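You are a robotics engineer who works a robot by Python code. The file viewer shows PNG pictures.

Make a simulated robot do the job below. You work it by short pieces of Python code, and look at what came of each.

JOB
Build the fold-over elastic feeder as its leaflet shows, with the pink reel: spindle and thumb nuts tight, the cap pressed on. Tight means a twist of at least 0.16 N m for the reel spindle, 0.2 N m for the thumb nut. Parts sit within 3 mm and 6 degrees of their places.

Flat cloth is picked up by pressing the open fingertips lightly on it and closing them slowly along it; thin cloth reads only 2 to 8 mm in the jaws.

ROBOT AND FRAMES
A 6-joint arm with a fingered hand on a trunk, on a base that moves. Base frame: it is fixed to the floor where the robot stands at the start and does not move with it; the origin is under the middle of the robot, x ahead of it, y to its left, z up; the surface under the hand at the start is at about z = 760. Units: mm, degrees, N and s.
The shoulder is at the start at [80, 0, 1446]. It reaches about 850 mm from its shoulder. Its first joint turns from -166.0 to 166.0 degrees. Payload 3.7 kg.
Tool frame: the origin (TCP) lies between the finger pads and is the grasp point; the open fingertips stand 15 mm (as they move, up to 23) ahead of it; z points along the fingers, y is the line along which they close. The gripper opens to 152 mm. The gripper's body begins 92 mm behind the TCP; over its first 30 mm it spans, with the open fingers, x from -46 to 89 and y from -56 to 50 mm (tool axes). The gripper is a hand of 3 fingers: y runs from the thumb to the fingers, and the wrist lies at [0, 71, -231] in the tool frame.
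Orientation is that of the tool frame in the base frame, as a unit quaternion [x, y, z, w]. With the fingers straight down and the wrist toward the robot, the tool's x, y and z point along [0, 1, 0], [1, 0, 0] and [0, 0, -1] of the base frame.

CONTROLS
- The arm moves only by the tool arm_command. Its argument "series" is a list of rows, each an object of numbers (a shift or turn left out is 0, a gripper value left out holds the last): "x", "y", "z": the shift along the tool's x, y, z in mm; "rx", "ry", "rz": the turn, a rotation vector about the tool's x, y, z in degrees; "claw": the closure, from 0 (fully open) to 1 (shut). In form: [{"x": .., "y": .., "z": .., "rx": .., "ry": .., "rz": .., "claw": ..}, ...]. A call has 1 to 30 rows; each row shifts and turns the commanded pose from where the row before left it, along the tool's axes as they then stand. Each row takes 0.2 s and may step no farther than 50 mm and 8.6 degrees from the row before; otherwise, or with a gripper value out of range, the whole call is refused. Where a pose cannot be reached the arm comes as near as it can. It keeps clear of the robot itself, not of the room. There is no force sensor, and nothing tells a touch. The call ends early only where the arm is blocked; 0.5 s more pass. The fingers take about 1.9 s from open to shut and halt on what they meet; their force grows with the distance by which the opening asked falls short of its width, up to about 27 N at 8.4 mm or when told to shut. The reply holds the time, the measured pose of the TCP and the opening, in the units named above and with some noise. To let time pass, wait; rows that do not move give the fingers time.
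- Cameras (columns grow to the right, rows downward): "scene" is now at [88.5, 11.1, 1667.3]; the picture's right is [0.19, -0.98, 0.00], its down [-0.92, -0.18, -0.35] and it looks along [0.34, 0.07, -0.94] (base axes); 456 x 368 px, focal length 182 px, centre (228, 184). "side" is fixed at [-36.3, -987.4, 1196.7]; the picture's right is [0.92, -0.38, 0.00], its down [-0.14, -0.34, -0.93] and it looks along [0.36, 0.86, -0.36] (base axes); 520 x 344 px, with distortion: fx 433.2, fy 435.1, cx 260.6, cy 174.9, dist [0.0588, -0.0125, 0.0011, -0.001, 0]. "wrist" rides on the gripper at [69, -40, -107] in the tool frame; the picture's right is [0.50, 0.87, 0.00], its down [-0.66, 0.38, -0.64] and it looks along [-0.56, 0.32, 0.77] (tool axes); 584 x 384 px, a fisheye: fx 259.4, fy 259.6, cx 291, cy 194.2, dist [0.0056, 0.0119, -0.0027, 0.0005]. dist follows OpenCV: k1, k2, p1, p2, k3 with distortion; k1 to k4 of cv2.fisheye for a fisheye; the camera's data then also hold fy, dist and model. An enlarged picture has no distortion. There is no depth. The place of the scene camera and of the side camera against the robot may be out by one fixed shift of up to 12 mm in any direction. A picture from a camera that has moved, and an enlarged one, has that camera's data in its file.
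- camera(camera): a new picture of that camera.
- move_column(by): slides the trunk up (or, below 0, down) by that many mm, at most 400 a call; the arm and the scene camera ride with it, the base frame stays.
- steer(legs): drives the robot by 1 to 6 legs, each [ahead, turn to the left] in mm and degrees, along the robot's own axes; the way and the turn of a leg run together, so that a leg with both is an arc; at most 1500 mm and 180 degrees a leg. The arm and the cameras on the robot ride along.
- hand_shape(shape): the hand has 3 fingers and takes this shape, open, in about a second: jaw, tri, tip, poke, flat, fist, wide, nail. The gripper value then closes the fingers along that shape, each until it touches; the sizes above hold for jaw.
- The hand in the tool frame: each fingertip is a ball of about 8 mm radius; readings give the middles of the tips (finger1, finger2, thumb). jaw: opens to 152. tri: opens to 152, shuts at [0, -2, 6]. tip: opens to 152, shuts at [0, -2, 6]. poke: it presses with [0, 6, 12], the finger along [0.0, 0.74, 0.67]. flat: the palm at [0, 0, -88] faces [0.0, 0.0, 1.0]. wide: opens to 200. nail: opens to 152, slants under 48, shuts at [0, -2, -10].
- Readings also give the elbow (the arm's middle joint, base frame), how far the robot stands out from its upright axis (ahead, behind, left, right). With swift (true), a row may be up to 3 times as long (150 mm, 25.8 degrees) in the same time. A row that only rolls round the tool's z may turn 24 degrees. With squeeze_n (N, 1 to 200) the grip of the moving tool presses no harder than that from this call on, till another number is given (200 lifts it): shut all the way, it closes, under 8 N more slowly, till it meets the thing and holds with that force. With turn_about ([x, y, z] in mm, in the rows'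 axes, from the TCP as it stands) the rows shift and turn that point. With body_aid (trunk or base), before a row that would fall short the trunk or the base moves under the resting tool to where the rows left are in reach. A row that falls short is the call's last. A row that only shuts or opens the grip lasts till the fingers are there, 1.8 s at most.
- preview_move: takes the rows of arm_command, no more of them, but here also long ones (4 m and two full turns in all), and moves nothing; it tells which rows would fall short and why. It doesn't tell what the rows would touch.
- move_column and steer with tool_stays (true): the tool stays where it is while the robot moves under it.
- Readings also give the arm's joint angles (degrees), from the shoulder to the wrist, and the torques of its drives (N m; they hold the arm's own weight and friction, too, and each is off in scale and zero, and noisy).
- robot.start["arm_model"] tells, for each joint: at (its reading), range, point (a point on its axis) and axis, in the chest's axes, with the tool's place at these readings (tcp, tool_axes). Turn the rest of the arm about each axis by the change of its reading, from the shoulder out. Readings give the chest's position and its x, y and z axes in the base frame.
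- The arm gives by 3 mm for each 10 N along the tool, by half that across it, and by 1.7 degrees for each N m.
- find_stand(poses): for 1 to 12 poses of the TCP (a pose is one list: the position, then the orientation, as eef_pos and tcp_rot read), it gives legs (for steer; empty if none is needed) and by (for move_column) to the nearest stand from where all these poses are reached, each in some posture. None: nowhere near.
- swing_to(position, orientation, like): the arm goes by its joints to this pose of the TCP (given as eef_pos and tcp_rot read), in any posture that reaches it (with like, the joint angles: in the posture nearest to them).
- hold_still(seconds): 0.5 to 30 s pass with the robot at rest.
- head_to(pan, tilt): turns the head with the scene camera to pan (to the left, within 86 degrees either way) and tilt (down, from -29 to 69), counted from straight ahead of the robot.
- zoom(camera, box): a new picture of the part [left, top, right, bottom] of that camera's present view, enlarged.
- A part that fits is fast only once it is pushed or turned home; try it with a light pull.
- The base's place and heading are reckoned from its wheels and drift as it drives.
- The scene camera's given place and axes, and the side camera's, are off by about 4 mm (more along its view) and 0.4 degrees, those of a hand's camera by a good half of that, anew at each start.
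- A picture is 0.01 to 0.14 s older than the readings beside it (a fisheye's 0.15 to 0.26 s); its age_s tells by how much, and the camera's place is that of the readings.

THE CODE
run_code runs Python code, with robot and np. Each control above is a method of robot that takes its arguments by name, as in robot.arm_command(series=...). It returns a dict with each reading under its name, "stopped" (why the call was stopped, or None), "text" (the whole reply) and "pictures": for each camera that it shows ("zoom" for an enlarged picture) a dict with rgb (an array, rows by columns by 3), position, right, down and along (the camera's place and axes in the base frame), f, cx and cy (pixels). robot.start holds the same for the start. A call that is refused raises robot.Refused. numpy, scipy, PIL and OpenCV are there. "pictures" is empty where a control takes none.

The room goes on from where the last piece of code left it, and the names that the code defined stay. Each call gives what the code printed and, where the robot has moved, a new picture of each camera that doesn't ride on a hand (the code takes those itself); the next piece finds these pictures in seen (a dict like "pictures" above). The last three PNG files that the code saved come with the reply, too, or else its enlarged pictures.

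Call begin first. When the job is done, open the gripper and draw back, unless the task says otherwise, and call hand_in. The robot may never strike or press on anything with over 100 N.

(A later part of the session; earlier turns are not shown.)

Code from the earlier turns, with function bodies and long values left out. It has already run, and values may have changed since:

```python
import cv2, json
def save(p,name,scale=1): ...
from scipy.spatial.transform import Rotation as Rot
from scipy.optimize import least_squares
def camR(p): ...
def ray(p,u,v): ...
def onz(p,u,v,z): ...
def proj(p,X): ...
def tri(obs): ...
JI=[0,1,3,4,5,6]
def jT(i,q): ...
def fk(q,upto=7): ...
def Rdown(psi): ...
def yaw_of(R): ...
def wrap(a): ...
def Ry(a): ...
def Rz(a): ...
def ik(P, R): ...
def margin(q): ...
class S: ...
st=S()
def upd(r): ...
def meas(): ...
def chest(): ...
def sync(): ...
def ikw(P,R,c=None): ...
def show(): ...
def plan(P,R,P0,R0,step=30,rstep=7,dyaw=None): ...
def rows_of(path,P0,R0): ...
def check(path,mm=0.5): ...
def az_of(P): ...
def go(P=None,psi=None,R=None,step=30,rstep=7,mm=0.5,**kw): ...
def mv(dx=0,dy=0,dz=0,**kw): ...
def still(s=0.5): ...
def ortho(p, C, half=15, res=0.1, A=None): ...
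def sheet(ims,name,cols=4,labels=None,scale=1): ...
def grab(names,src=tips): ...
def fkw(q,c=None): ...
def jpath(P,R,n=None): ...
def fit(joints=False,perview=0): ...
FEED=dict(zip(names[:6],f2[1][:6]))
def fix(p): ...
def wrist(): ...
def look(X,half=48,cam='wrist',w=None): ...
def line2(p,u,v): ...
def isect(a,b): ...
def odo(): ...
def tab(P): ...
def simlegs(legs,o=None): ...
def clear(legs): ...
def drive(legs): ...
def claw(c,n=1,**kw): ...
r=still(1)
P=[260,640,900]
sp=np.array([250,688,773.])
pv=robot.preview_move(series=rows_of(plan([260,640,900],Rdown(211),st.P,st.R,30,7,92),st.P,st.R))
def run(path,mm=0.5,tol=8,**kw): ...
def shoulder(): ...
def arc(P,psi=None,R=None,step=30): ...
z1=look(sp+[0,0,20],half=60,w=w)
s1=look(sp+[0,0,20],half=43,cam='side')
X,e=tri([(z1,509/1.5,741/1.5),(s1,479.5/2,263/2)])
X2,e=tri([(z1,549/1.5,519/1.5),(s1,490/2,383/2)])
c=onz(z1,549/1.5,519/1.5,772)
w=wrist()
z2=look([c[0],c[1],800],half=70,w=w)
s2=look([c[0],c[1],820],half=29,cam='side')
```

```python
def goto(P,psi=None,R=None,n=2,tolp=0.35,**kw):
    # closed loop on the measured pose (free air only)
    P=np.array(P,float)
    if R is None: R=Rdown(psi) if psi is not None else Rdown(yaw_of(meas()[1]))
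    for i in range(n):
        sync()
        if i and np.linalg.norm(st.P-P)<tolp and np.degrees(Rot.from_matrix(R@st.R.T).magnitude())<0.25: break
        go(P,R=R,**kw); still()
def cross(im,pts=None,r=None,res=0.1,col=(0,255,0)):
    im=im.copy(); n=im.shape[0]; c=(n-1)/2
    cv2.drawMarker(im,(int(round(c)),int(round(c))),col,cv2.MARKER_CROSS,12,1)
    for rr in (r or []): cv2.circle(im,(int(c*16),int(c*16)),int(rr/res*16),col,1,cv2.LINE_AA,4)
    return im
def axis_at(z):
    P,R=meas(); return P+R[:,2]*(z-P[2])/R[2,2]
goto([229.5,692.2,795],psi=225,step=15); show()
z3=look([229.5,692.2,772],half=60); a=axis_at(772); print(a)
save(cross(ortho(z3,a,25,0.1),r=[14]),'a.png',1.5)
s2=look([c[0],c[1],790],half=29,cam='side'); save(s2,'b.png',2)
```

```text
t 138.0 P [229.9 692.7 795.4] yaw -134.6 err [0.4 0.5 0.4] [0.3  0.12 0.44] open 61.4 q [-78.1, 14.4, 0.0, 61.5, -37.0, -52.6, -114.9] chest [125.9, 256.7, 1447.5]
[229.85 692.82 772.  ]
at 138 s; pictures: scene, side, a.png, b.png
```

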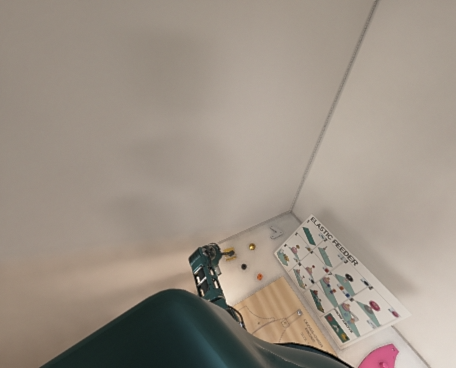

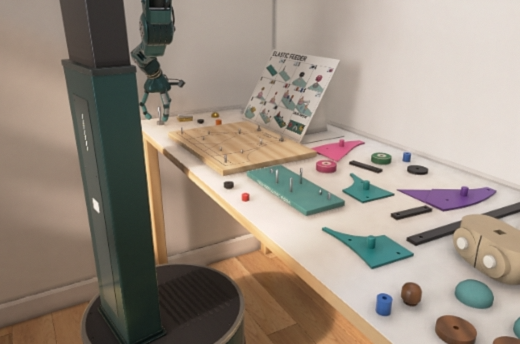

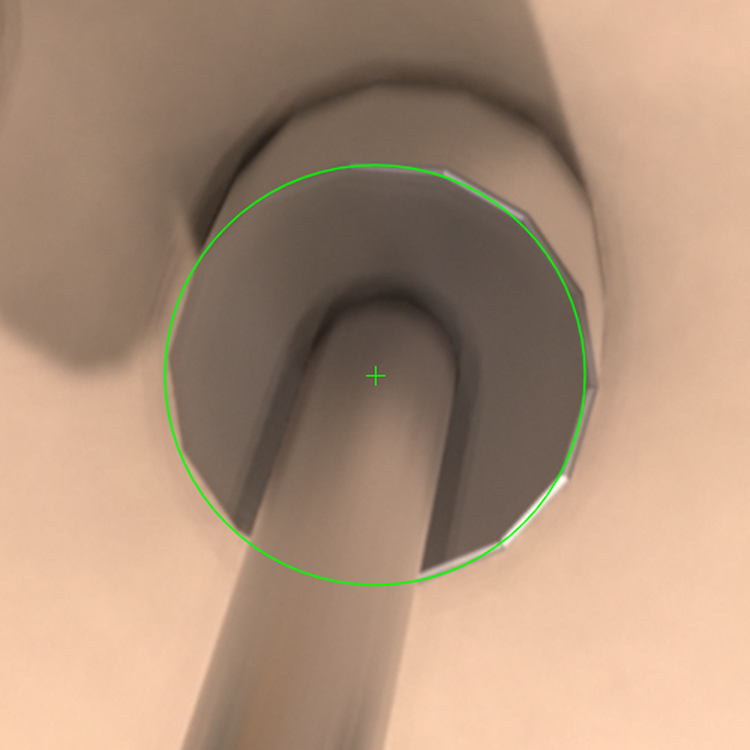

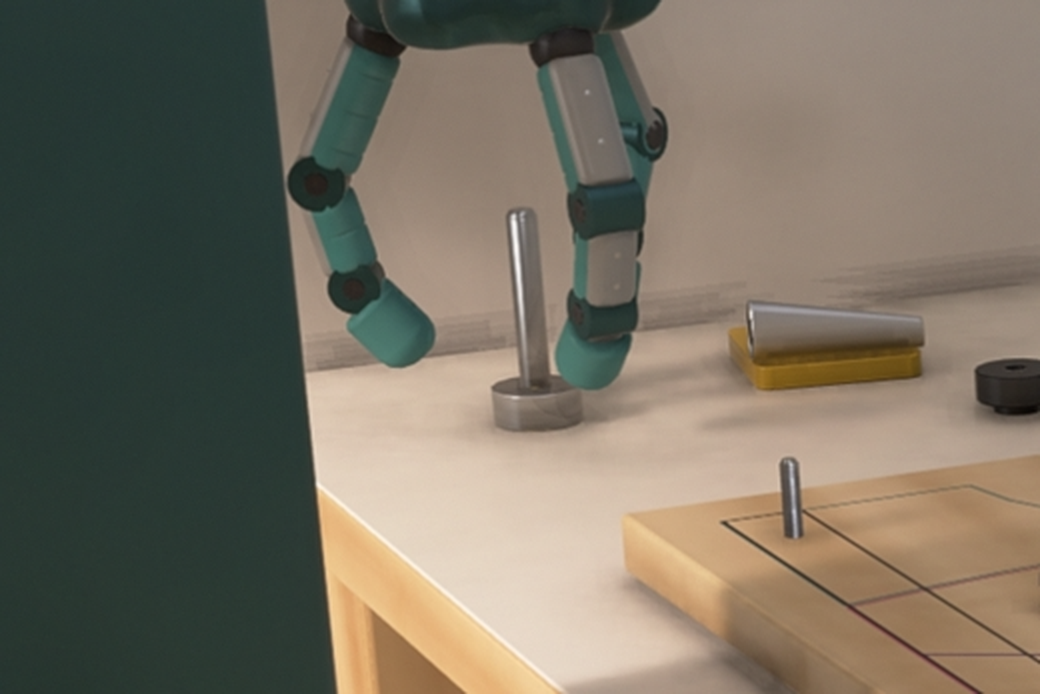

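```python
def tq(n=3):
    T=[st.last['joint torques']]
    for i in range(n-1): T.append(still()['joint torques'])
    return np.mean(T,0)[JI]
def log(tag=''):
    t=tq(); P,R=meas(); print(tag,'cmd',st.P,'err',P-st.P,'tq',t,'open',st.last['opening'],'tipz',np.array(st.last['fingertips'])[:,2])
    return P-st.P,t
r=claw(0.72,3); still(); print(r['opening'],st.last['fingertips'])
mv(0.0,-0.5,-10,step=5); still(); log()
for i in range(6):
    mv(dz=-1.5); still(); e,t=log()
s2=look([c[0],c[1],790],half=29,cam='side'); save(s2,'b.png',2)
save(wrist(),'a.png',2)
```

```text
39.9 [[25.1, 15.5, 6.4], [-25.2, 13.8, 6.7], [0.1, -29.2, 5.9]]
 cmd [229.5 691.7 785. ] err [-0.6  0.1  0.4] tq [ 0.99  9.26  4.62 -0.49  0.25  0.1 ] open 40.5 tipz [6.4 6.7 5.9]
 cmd [229.5 691.7 783.5] err [0.5 1.3 1.7] tq [ 0.96  9.13  4.61 -0.49  0.25  0.09] open 40.5 tipz [6.4 6.7 5.9]
 cmd [229.5 691.7 782. ] err [-0.4  0.9  2.1] tq [ 1.08  9.02  4.59 -0.47  0.24  0.08] open 40.5 tipz [6.4 6.7 5.9]
 cmd [229.5 691.7 780.5] err [-1.2  1.7  1.8] tq [ 1.01  9.09  4.6  -0.49  0.24  0.07] open 40.5 tipz [6.4 6.7 5.9]
 cmd [229.5 691.7 779. ] err [-0.2  1.   0.6] tq [ 0.91  9.19  4.56 -0.5   0.23  0.08] open 40.5 tipz [6.4 6.7 5.9]
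 cmd [229.5 691.7 777.5] err [0.  1.  2.4] tq [ 0.96  9.17  4.54 -0.47  0.24  0.08] open 40.5 tipz [6.4 6.7 5.9]
 cmd [229.5 691.7 776. ] err [-0.3  0.6  1.5] tq [ 0.95  9.23  4.5  -0.48  0.22  0.08] open 40.5 tipz [6.4 6.7 5.9]
at 155 s; pictures: scene, side, b.png, a.png
```

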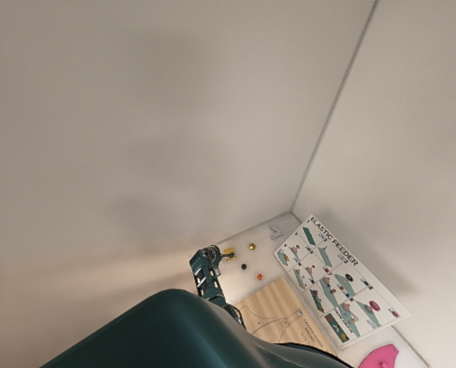

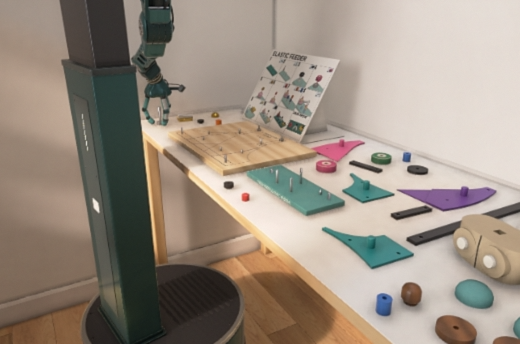

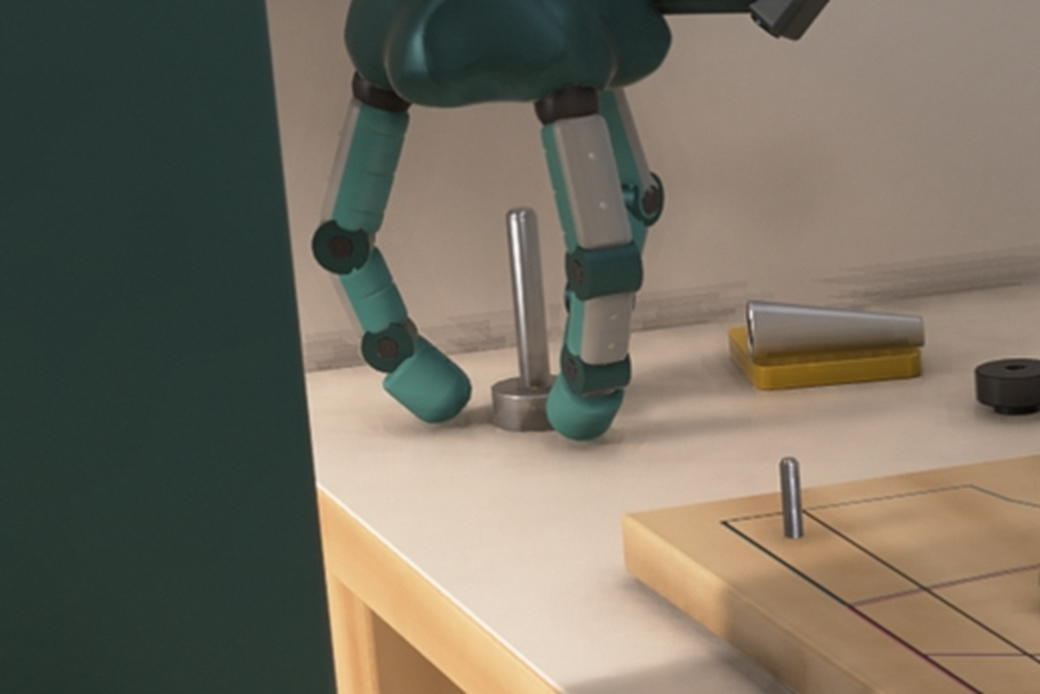

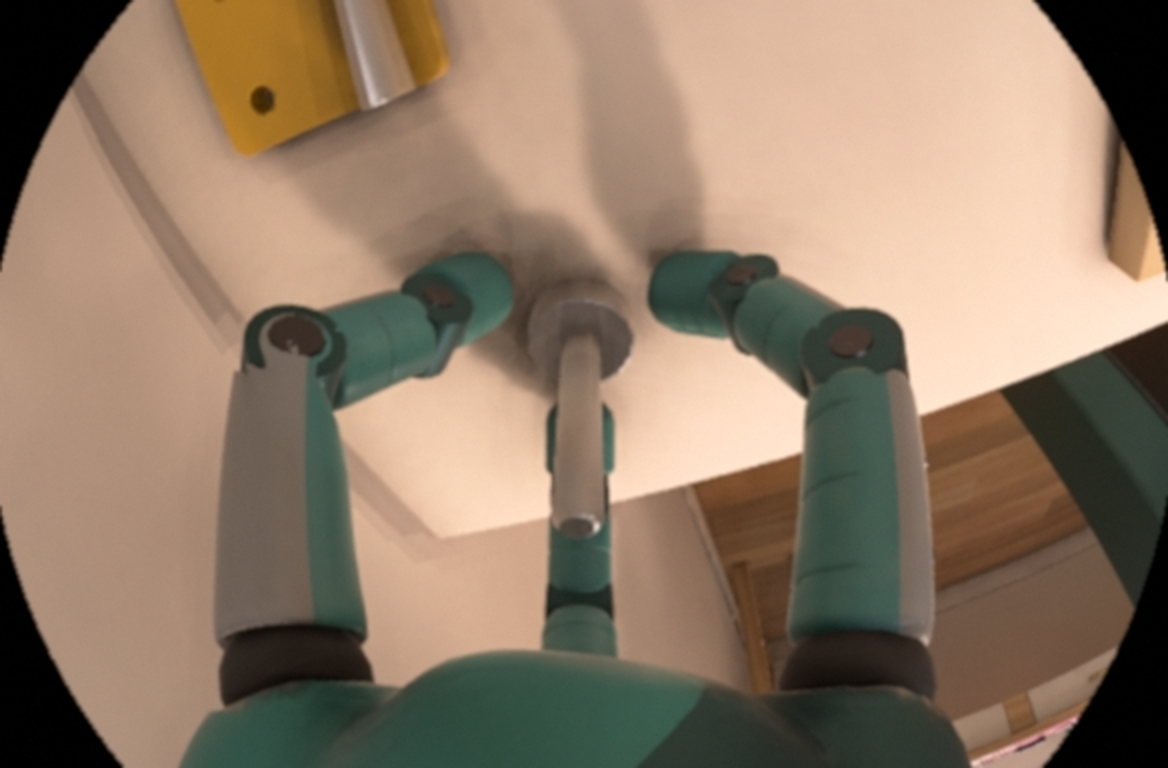

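```python
e0,t0=log()
for i in range(5):
    mv(dz=-1.0); still(); e,t=log()
    if abs(t[1]-t0[1])>0.6 or abs(t[2]-t0[2])>0.4: break
s2=look([c[0],c[1],790],half=29,cam='side'); save(s2,'b.png',2)
```

```text
cmd [229.5 691.7 776. ] err [-0.3  0.5  1.5] tq [ 1.05  9.23  4.52 -0.47  0.25  0.08] open 40.5 tipz [6.4 6.7 5.9]
 cmd [229.5 691.7 775. ] err [-1.2  0.5  2.2] tq [ 0.97  9.11  4.67 -0.48  0.23  0.08] open 40.5 tipz [6.4 6.7 5.9]
 cmd [229.5 691.7 774. ] err [-1.1  1.5  2.7] tq [ 0.98  9.1   4.44 -0.45  0.23  0.08] open 41.4 tipz [6.4 6.7 5.9]
 cmd [229.5 691.7 773. ] err [-1.1  1.4  3.4] tq [ 0.77  8.78  3.97 -0.3   0.32  0.18] open 41.8 tipz [6.4 6.4 5.9]
at 162 s; pictures: scene, side, b.png
```

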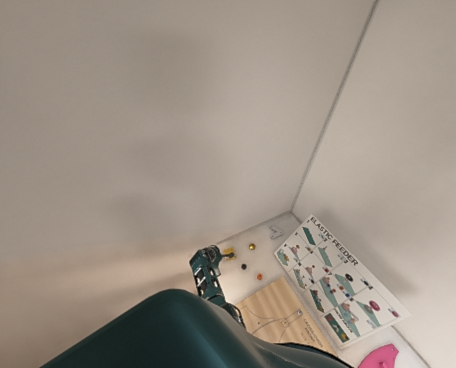

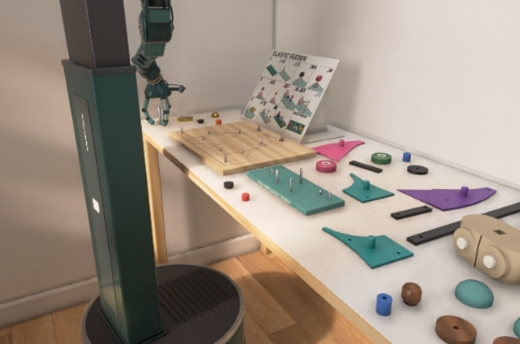

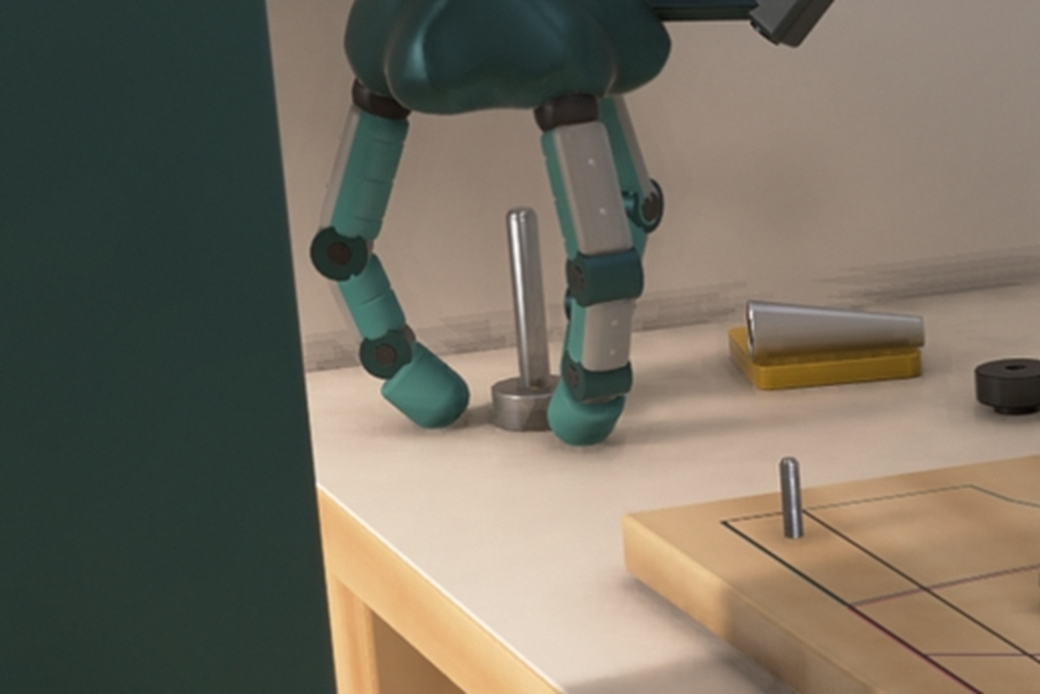

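```python
mv(dx=0.8,dy=-0.5,dz=3.2); still(); log()
zpre=look([229.5,692.2,790],half=70)
r=claw(1,1,squeeze_n=5); print(r['opening'],r['fingertips']); still(1); log(); print(st.last['fingertips'])
r=claw(1,2,squeeze_n=15); still(); log(); print(st.last['fingertips'])
zg=look([229.5,692.2,790],half=70); Pg=meas()
mv(dz=20,step=6); still(); log()
zg2=look(np.array([229.5,692.2,810]),half=70)
sheet([zpre['rgb'],zg['rgb'],zg2['rgb']],'a.png',cols=3)
s2=look([c[0],c[1],800],half=29,cam='side'); save(s2,'b.png',2)
```

```text
cmd [230.3 691.2 776.2] err [-1.4  1.9  1.4] tq [ 0.96  9.37  4.52 -0.49  0.24  0.09] open 42.0 tipz [6.2 6.4 5.9]
25.1 [[18.4, 10.6, 6.2], [-17.8, 10.3, 5.8], [0.0, -19.2, 7.0]]
 cmd [230.3 691.2 776.2] err [-1.3  1.9  1.1] tq [ 1.07  9.63  4.77 -0.53  0.24  0.08] open 24.7 tipz [6.2 5.8 7. ]
[[18.4, 10.6, 6.2], [-17.8, 10.3, 5.8], [0.0, -19.2, 7.0]]
 cmd [230.3 691.2 776.2] err [-1.3  1.9  1.1] tq [ 0.94  9.54  4.78 -0.54  0.25  0.09] open 24.3 tipz [4.7 6.4 5.2]
[[17.6, 10.1, 4.7], [-16.7, 10.2, 6.4], [1.1, -18.3, 5.2]]
 cmd [230.3 691.2 796.2] err [-0.2  1.8  2.7] tq [ 0.99  9.44  4.93 -0.56  0.29  0.07] open 25.0 tipz [4.7 6.4 5.2]
at 172 s; pictures: scene, side, a.png, b.png
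```

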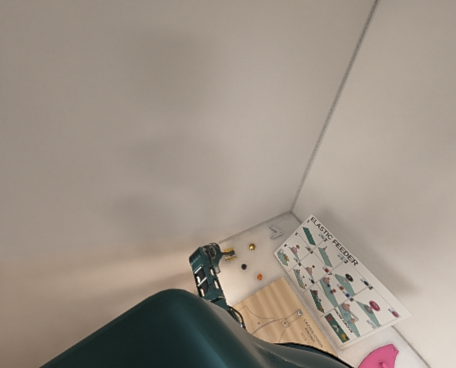

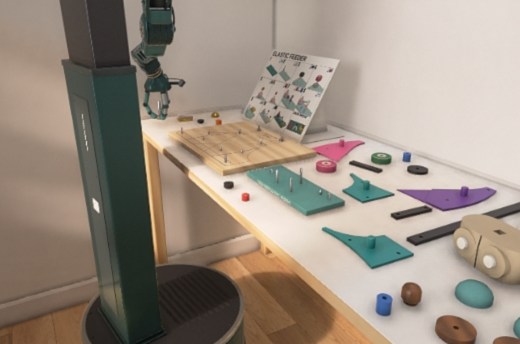

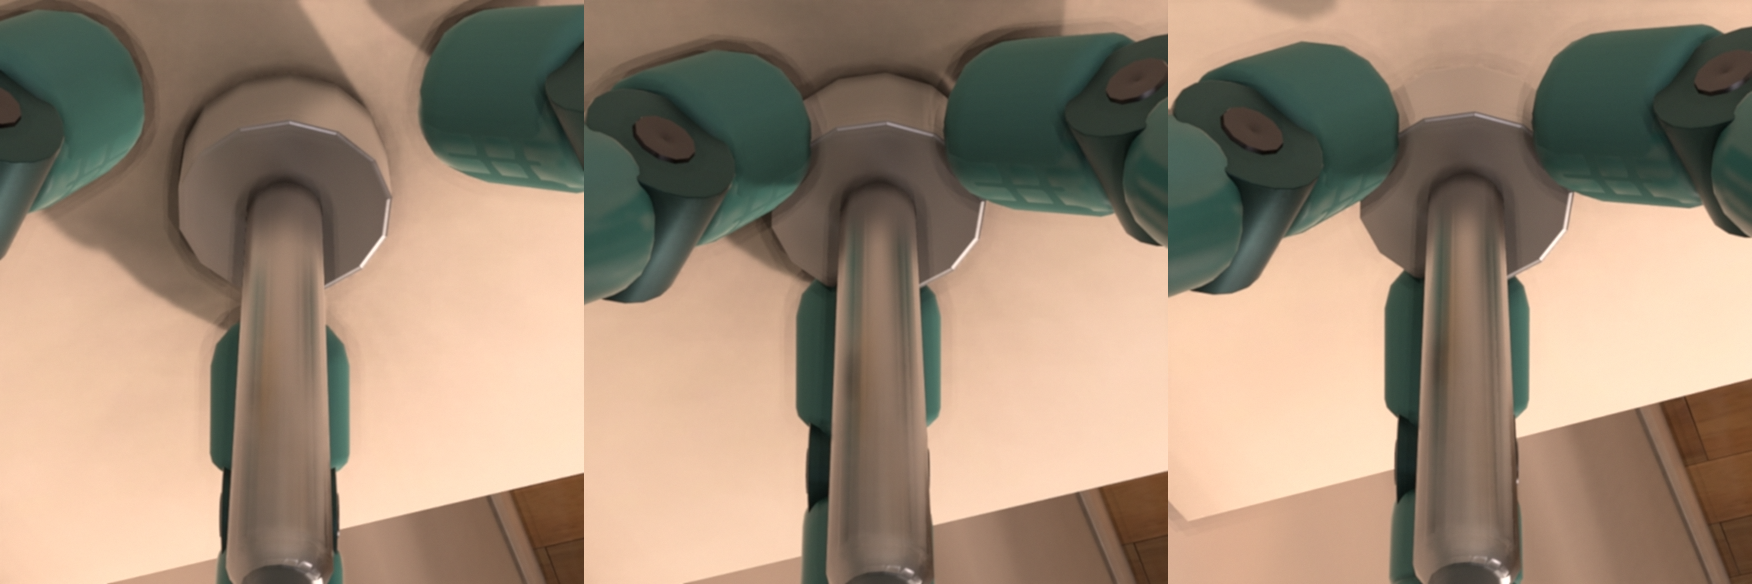

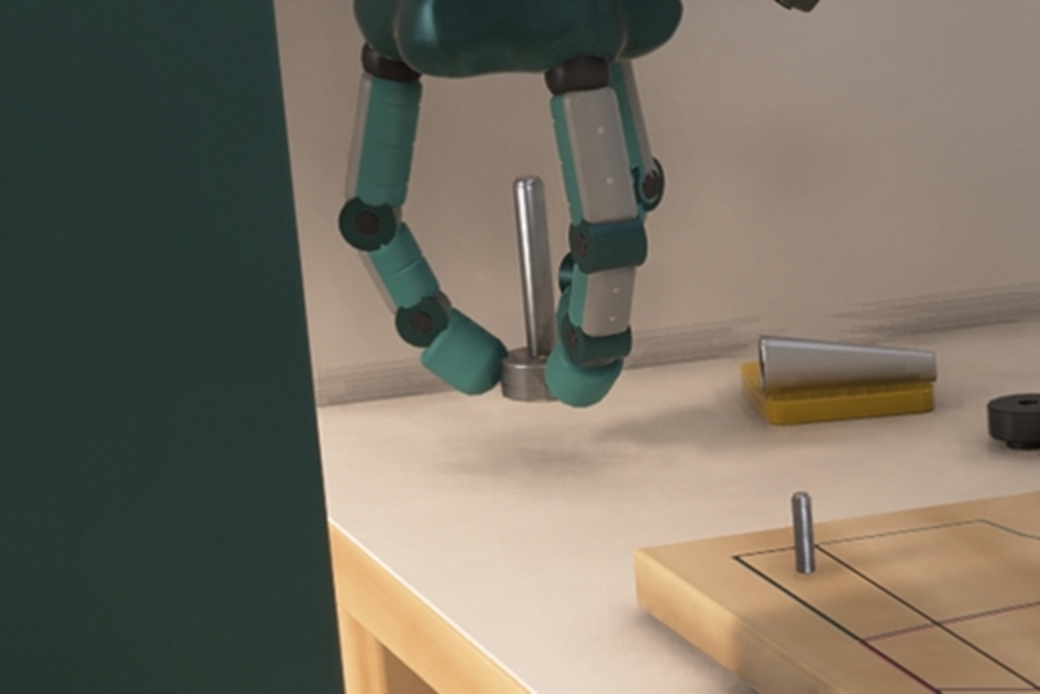

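```python
CAMT=np.array([69,-40,-107.])
zt=772+meas()[0][2]-Pg[0][2]; a=axis_at(zt); print(zt,a)
zh=look(a,half=48); a2=axis_at(zt+58.5); zh2=look(a2,half=48)
sheet([cross(ortho(zh,a,20,0.066667),r=[14.3],res=0.066667),cross(ortho(zh2,a2,10,0.0333333),r=[3.2],res=0.03333)],'a.png')
Ph=meas()
```

```text
793.6000000000001 [230.09 693.03 793.6 ]
at 172 s; pictures: a.png
```

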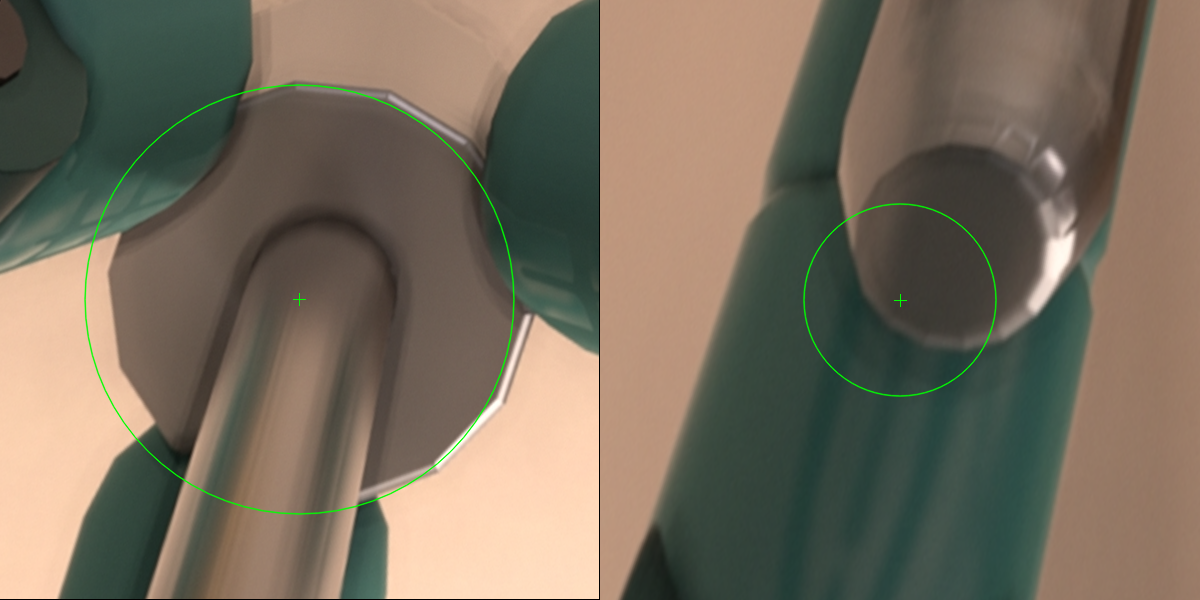

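```python
def tocam(p,X): return (np.asarray(X)-p['position'])@camR(p)
def fromcam(p,c): return np.asarray(c)@camR(p).T+p['position']
held=dict(top=tocam(zh,a+[6.5/15,-20.5/15,0]),tip=tocam(zh2,a2+[1.97,-1.73,0]))
mv(dz=100,step=20)
S_=FEED['stud']; print(az_of(S_),np.linalg.norm((S_-shoulder())[:2]))
arc([S_[0],S_[1],895],psi=40); goto([S_[0],S_[1],830],psi=36,step=20); show()
w=wrist(); save(w,'a.png',2)
def feedshots(w=None,ns=('stud','p1','p2','p3','p4','p5'),T=None):
    w=w or wrist(); out={}
    for n in ns:
        X=F2W(FEED[n]); u,v=proj(w,X)[0]
        if np.hypot(u-291,v-194)<250 and 10<v<370: out[n]=look(X,w=w)
    return out
FT=np.zeros(4); FC=np.array([430,-100,0.])
def F2W(X,t=None):
    t=FT if t is None else t
    return (np.asarray(X)-FC)@Rz(t[3]).T+FC+t[:3]
sh=feedshots(w)
sheet([cross(ortho(z,F2W(FEED[n]),20,0.1)) for n,z in sh.items()],'b.png',cols=3,labels=list(sh))
s2=look(S_+[0,0,30],half=29,cam='side'); save(s2,'c.png',2)
```

```text
-53.317380426912884 343.7372581006128
t 184.9 P [408.6   2.2 828.6] yaw 36.0 err [ 0.25 -0.13 -1.4 ] [-0.1   0.31 -0.  ] open 24.9 q [56.9, 10.3, 0.0, 74.8, -39.2, -94.4, -77.1] chest [125.5, 256.3, 1446.2]
at 185 s; pictures: scene, side, a.png, b.png, c.png
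```

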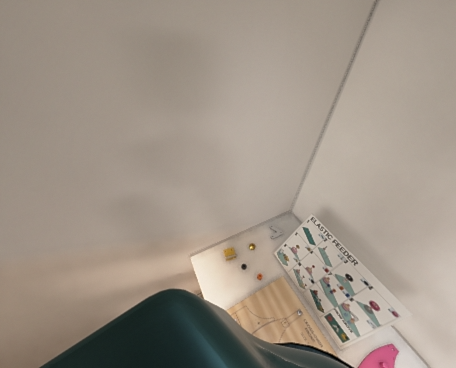

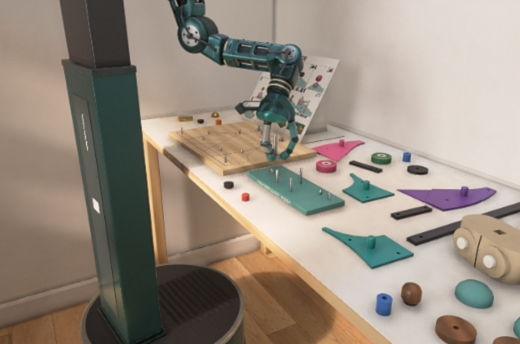

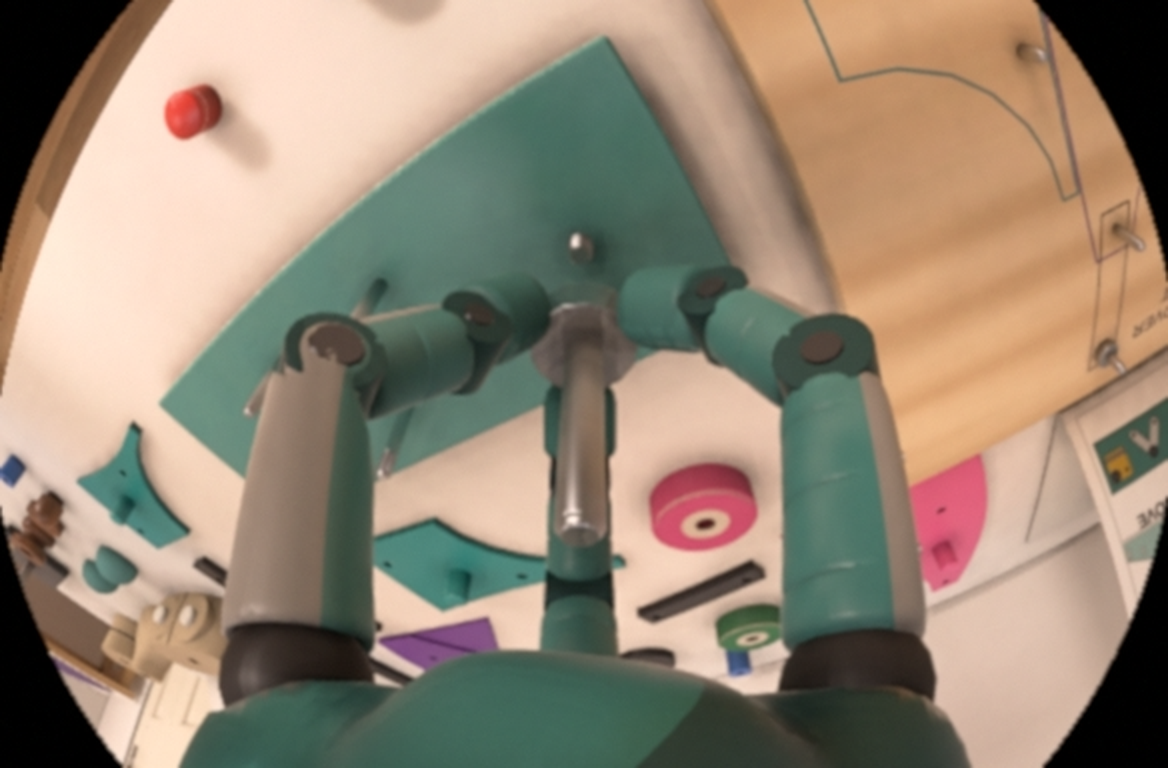

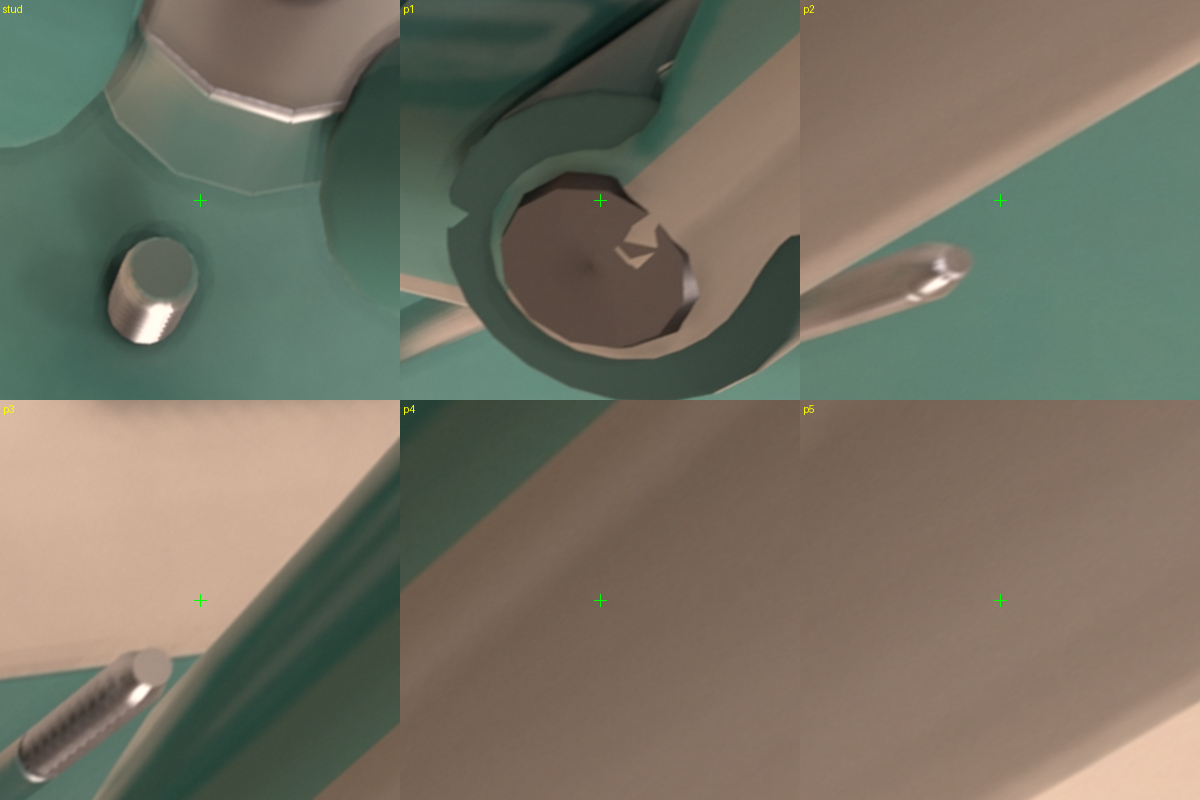

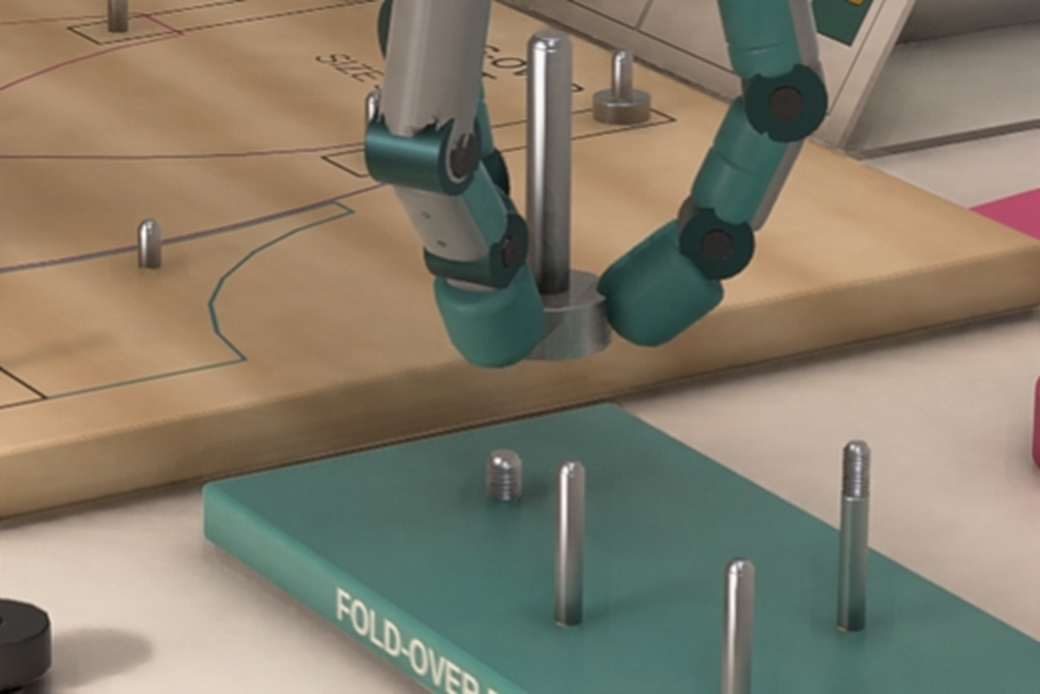

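```python
def opt(C,u,v,res=0.1,n=400): return np.array([C[0]-(v-(n-1)/2)*res,C[1]-(u-(n-1)/2)*res,C[2]])
def register(obs,sig=(20,20,1.0,0.7),quiet=False):
    # obs: list of (name, picture, world point on the ray)
    global FT
    t0=FT.copy()
    def res(t):
        o=[]
        for n,p,X in obs:
            Y=F2W(FEED[n],t); d=X-p['position']; d/=np.linalg.norm(d); e=Y-p['position']; o+=list((e-d*(e@d))/0.08)
        return np.r_[o,(t-t0)/sig]
    s=least_squares(res,t0); FT=s.x
    if not quiet: print('FT',FT,'res',np.linalg.norm(s.fun[:-4].reshape(-1,3),axis=1)*0.08)
register([(n,sh[n],opt(F2W(FEED[n]),u,v)) for n,(u,v) in dict(stud=(162,269),p2=(155,261),p3=(153,265)).items()],sig=(20,20,1.5,1))
def W2F(X): return (np.asarray(X)-FC-FT[:3])@Rz(FT[3])+FC
# side camera in the feeder frame
sclk=dict(stud=(504.5,454),p1=(570,463.5),p2=(739.5,561),p3=(857,444))
def sidefix(p,x):
    p=dict(p); Rc=camR(p)@Rot.from_rotvec(x[3:],degrees=True).as_matrix(); p['position']=np.array(p['position'])+x[:3]; p['right'],p['down'],p['along']=Rc.T; return p
s=least_squares(lambda x:np.r_[np.concatenate([proj(sidefix(s2,x),FEED[n])[0]-np.array(uv)/2+0.25 for n,uv in sclk.items()])/0.3,x[:3]/8,x[3:]/0.4],np.zeros(6)); SX=s.x; print(SX,s.fun[:8]*0.3)
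def side(X,half=29): return sidefix(look(X,half=half,cam='side'),SX)
def camF(p):
    p=dict(p); p['position']=W2F(p['position']); p['right'],p['down'],p['along']=(Rz(-FT[3])@camR(p)).T; return p
wF=camF(w); sF=sidefix(s2,SX)
for k in held: X=fromcam(wF,held[k]); print(k,X,proj(sF,X)*2+0.5)
zt_=look(fromcam(w,held['top']),w=w); zt2=look(fromcam(w,held['tip']),w=w)
sheet([cross(ortho(zt_,fromcam(w,held['top']),20,0.066667),r=[14.3],res=0.066667),cross(ortho(zt2,fromcam(w,held['tip']),10,0.0333333),r=[3.2],res=0.03333)],'a.png')
```

```text
FT [-6.02  3.79 -0.66  0.37] res [0.03 0.06 0.08]
[ 0.75 -1.75  0.99 -0.28  0.08  0.27] [-0.09  0.26  0.24 -0.46 -0.12  0.28 -0.03 -0.09]
top [416.59   0.11 825.12] [[543.53 282.62]]
tip [415.54   0.82 883.64] [[540.01  26.57]]
at 185 s; pictures: a.png
```

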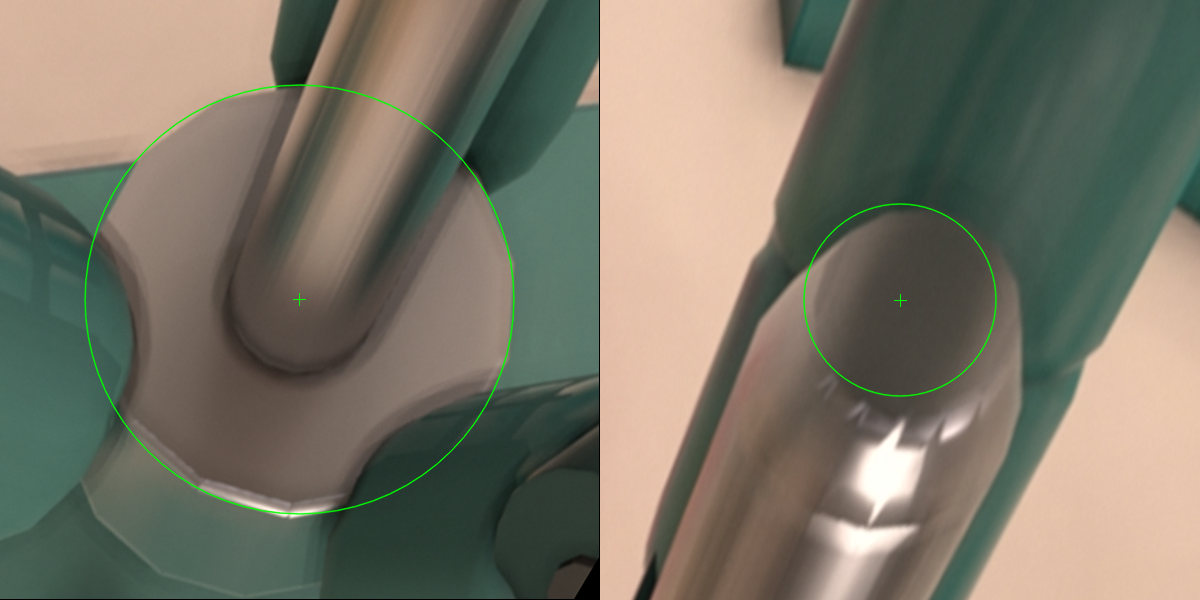

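```python
def tri2(pw,Xw,ps,u,v):
    uu,vv=proj(pw,Xw)[0]; return tri([(pw,uu,vv),(ps,u,v)])
zF=camF(zt_); 
Xt,e=tri2(zF,W2F(fromcam(w,held['top'])+[-0.15,-0.1,0]),sF,550.5/2-.25,290/2-.25); print(Xt,e)
Xp,e=tri2(camF(zt2),W2F(fromcam(w,held['tip'])+[-0.5,-0.3,0]),sF,551/2-.25,38/2-.25); print(Xp,e)
ax_=(Xp-Xt)/np.linalg.norm(Xp-Xt); print('axis',ax_*57.3,np.linalg.norm(Xp-Xt),'tool z',meas()[1][:,2]*-57.3)
held=dict(top=tocam(wF,Xt),tip=tocam(wF,Xp),bot=tocam(wF,Xt-12*ax_))
def heldW(k,w=None): return fromcam(w or wrist(),held[k])
# turn to the start of the first stroke
sync(); go(psi=az_of(S_)+150); still()
def level(k0='top',k1='tip'):
    w=wrist(); a=heldW(k1,w)-heldW(k0,w); a/=np.linalg.norm(a); return Rot.from_rotvec(np.cross(a,[0,0,1])).as_matrix(),a*57.3
Rl,a=level(); print(a)
sync(); go(R=Rl@st.R); still(); print(level()[1])
d=F2W(FEED['stud'])+[0,0,18]-heldW('bot'); print(d); mv(*d); still(); show()
w=wrist(); sh=feedshots(w); save(w,'a.png',2)
sheet([cross(ortho(z,F2W(FEED[n]),10,0.05)) for n,z in sh.items()],'b.png',cols=3,labels=list(sh))
s2=side(S_+[0,0,30]); save(s2,'c.png',2)
```

```text
[417.82  -0.59 823.31] [0.169646407557062, 0.16964640755684454]
[417.61  -0.73 881.42] [0.24616604723635915, 0.24616604723623617]
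axis [-0.21 -0.14 57.3 ] 58.112765431287755 tool z [ 0.31  0.1  57.3 ]
[-0.49 -0.86 57.29]
[-0.18  0.09 57.3 ]
[-7.37  0.67 -7.77]
t 191.6 P [400.    2.4 820.4] yaw 96.5 err [0.67 0.33 0.17] [-0.08 -0.08  0.11] open 24.2 q [62.3, -2.6, 0.0, 88.6, -28.4, -54.8, -133.3] chest [124.1, 258.6, 1446.4]
at 192 s; pictures: scene, side, a.png, b.png, c.png
```

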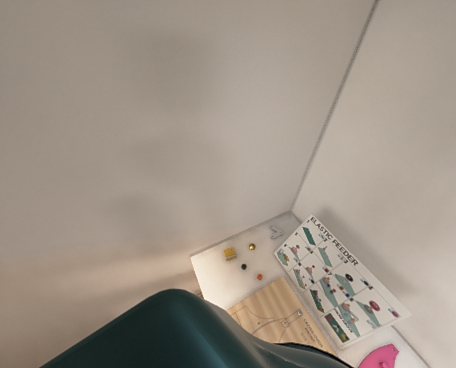

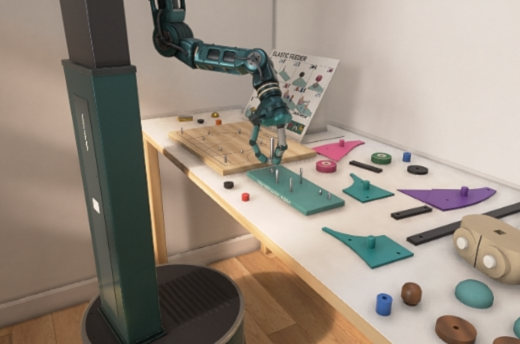

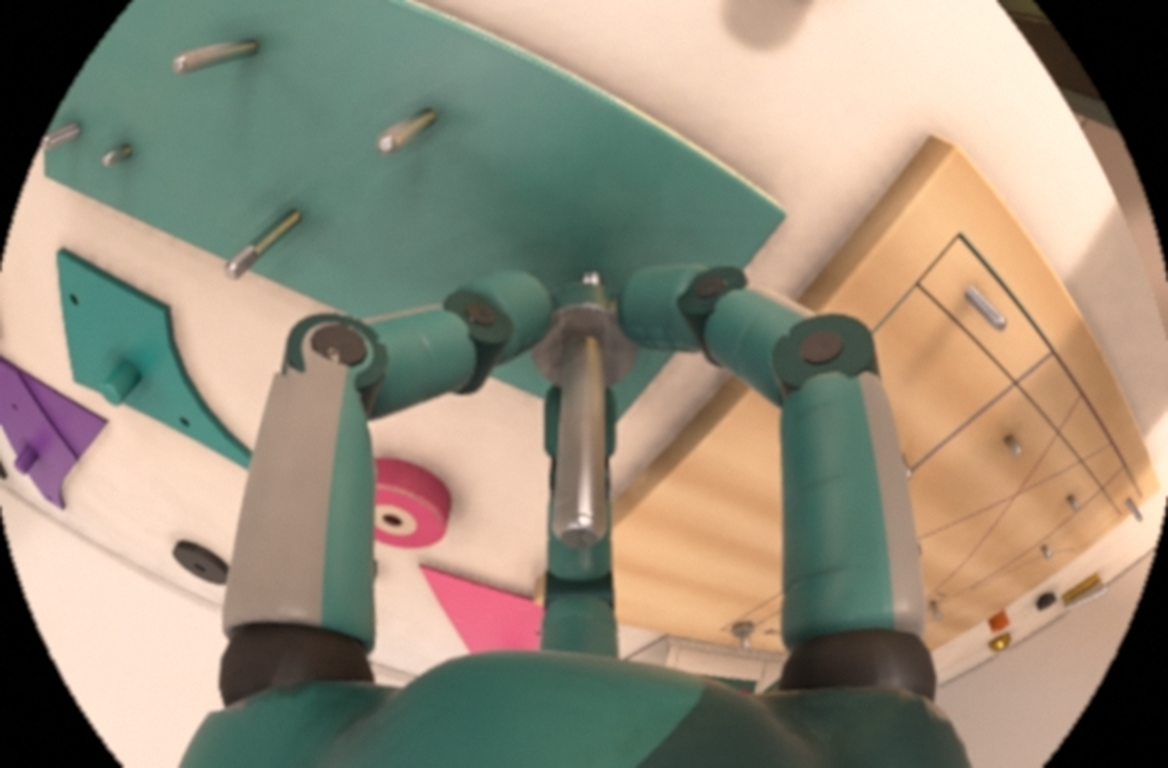

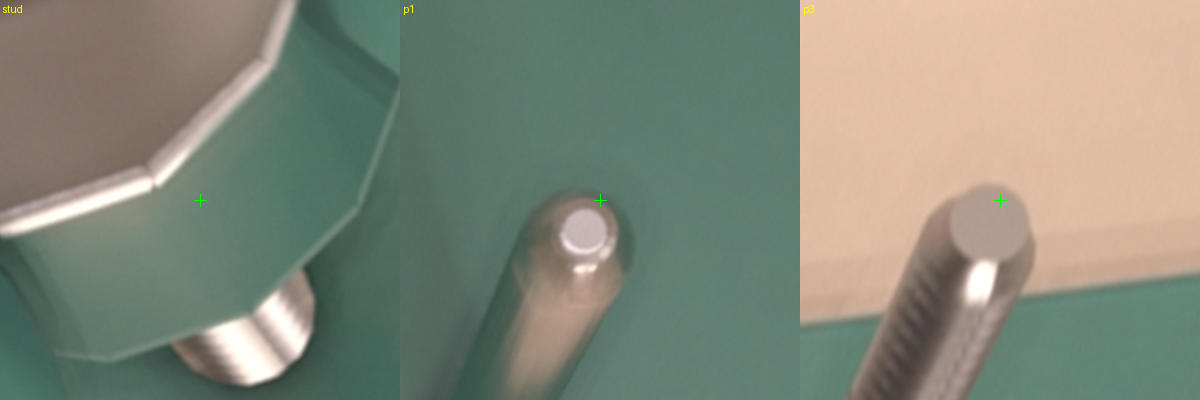

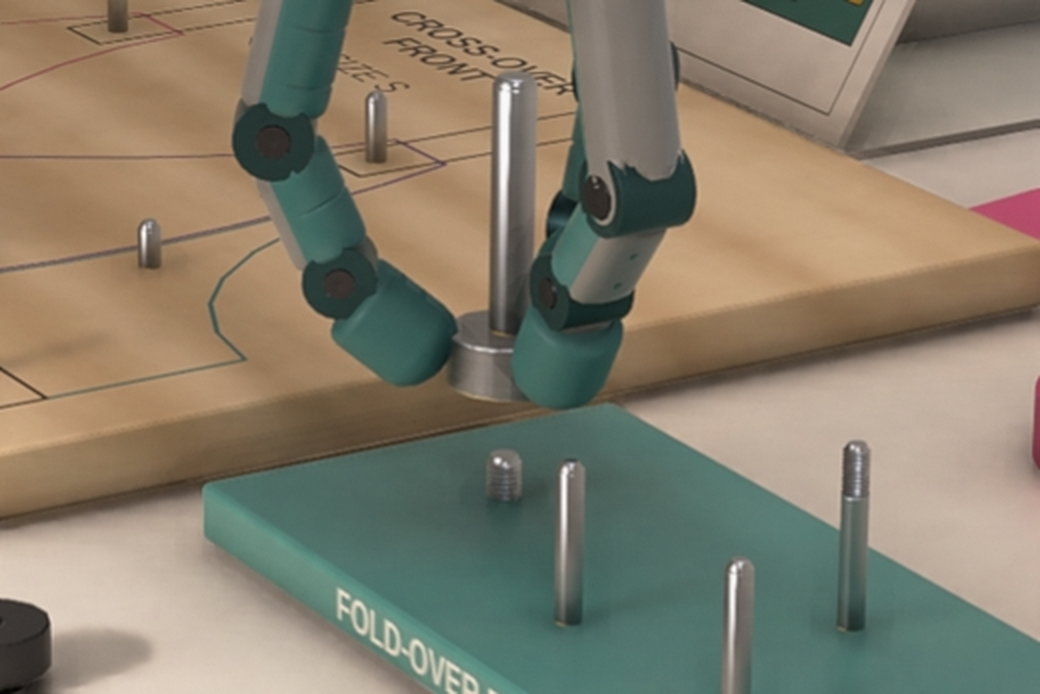

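```python
RAD=dict(stud=2.9,p1=1.13,p2=1.13,p3=1.95,p4=0.95,p5=1.95)
from scipy.ndimage import map_coordinates
def findc(im,r,search,clip=6,arcs=None,sig=1.5):
    f=cv2.GaussianBlur(im.astype(np.float32),(0,0),sig); n=im.shape[0]; c=(n-1)/2
    gx=cv2.Sobel(f,cv2.CV_32F,1,0)/8; gy=cv2.Sobel(f,cv2.CV_32F,0,1)/8
    s=int(search); ci=int(c); acc=np.zeros((2*s+1,2*s+1),np.float32)
    angs=np.radians(np.arange(0,360,4) if arcs is None else arcs)
    for a in angs:
        ca,sa=np.cos(a),np.sin(a)
        pr=lambda g:cv2.getRectSubPix(g,(2*s+1,2*s+1),(ci+r*ca,ci+r*sa))
        GX,GY=pr(gx),pr(gy); rad=np.linalg.norm(GX*ca+GY*sa,axis=2); tan=np.linalg.norm(-GX*sa+GY*ca,axis=2)
        acc+=np.sqrt(np.clip(rad-1.5*tan,0,clip))
    acc=cv2.GaussianBlur(acc/len(angs),(0,0),0.8); v,u=np.unravel_index(acc.argmax(),acc.shape)
    du=dv=0
    if 0<u<2*s and 0<v<2*s:
        du=0.5*(acc[v,u-1]-acc[v,u+1])/(acc[v,u-1]-2*acc[v,u]+acc[v,u+1]); dv=0.5*(acc[v-1,u]-acc[v+1,u])/(acc[v-1,u]-2*acc[v,u]+acc[v+1,u])
    return ci+u+du-s,ci+v+dv-s,float(acc.max())
def circ(p,C,r,search=3,res=0.05,arcs=None,clip=6):
    half=r+search+2; im=ortho(p,C,half,res); n=im.shape[0]
    u,v,sc=findc(im,r/res,search/res,arcs=arcs,clip=clip)
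    dbg=im.copy(); cv2.circle(dbg,(int(u*16),int(v*16)),int(r/res*16),(0,255,0),1,cv2.LINE_AA,4)
    return opt(C,u,v,res,n),sc,dbg
DBG=[]
def track(ns,search=3,sig=(3,3,0.7,0.15),minsc=0.9,quiet=False):
    w=wrist(); sh=feedshots(w,ns); obs=[]
    for n,z in sh.items():
        X,sc,dbg=circ(z,F2W(FEED[n]),RAD[n],search); DBG.append((cv2.resize(dbg,(240,240)),f'{n} {sc:.2f}'))
        if sc>minsc: obs.append((n,z,X))
    if obs: register(obs,sig,quiet)
    else: print('no pins found')
    return w
def dbg(name='d.png',cols=5):
    sheet([d[0] for d in DBG[-20:]],name,cols=cols,labels=[d[1] for d in DBG[-20:]]); DBG.clear()
def err(w,k,target): return F2W(target)-heldW(k,w)
w=track(['p1','p3']); print(err(w,'bot',S_))
sF=side(S_+[0,0,30]); print([proj(sF,W2F(heldW(k,w)))*2+.5 for k in held])
dbg()
```

```text
FT [-8.07  4.76  0.29  0.3 ] res [0.03 0.04]
[ -0.71   2.22 -17.74]
[array([[511.84, 331.58]]), array([[512.4 ,  78.78]]), array([[511.73, 382.61]])]
at 192 s; pictures: d.png
```

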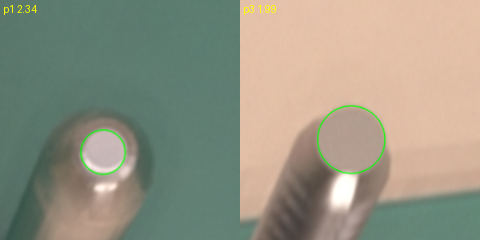

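```python
def servo(k,target,ns,tol=0.4,ztol=0.8,n=8,gain=0.8,step=8):
    for i in range(n):
        w=track(ns,quiet=True); e=err(w,k,target); print(i,'e',e,'FT',FT)
        if np.linalg.norm(e[:2])<tol and abs(e[2])<ztol: return e
        g=1 if np.linalg.norm(e)>4 else gain
        mv(*(e*g),step=step); still()
    w=track(ns,quiet=True); e=err(w,k,target); print('end',e); return e
servo('bot',S_+[0,0,2.5],['p1','p3'])
log(); dbg(); sF=side(S_+[0,0,30]); save(sF,'c.png',2)
```

```text
0 e [ -0.82   2.26 -15.1 ] FT [-8.14  4.81  0.44  0.32]
1 e [ 0.42 -0.4  -0.21] FT [-7.07  4.23  0.49  0.24]
2 e [ 0.45 -0.45 -0.19] FT [-7.06  4.3   0.51  0.24]
3 e [-0.31  0.97  0.17] FT [-7.12  4.72  0.12  0.24]
4 e [-0.41 -0.1   0.39] FT [-7.28  4.34  0.48  0.24]
5 e [ 0.22 -0.28  0.56] FT [-6.66  4.19 -1.01  0.18]
 cmd [398.64   4.35 805.26] err [ 1.26  0.35 -0.56] tq [ 0.92  5.57  5.26 -0.46  0.43  0.1 ] open 24.1 tipz [4.8 5.6 6.2]
at 199 s; pictures: scene, side, d.png, c.png
```

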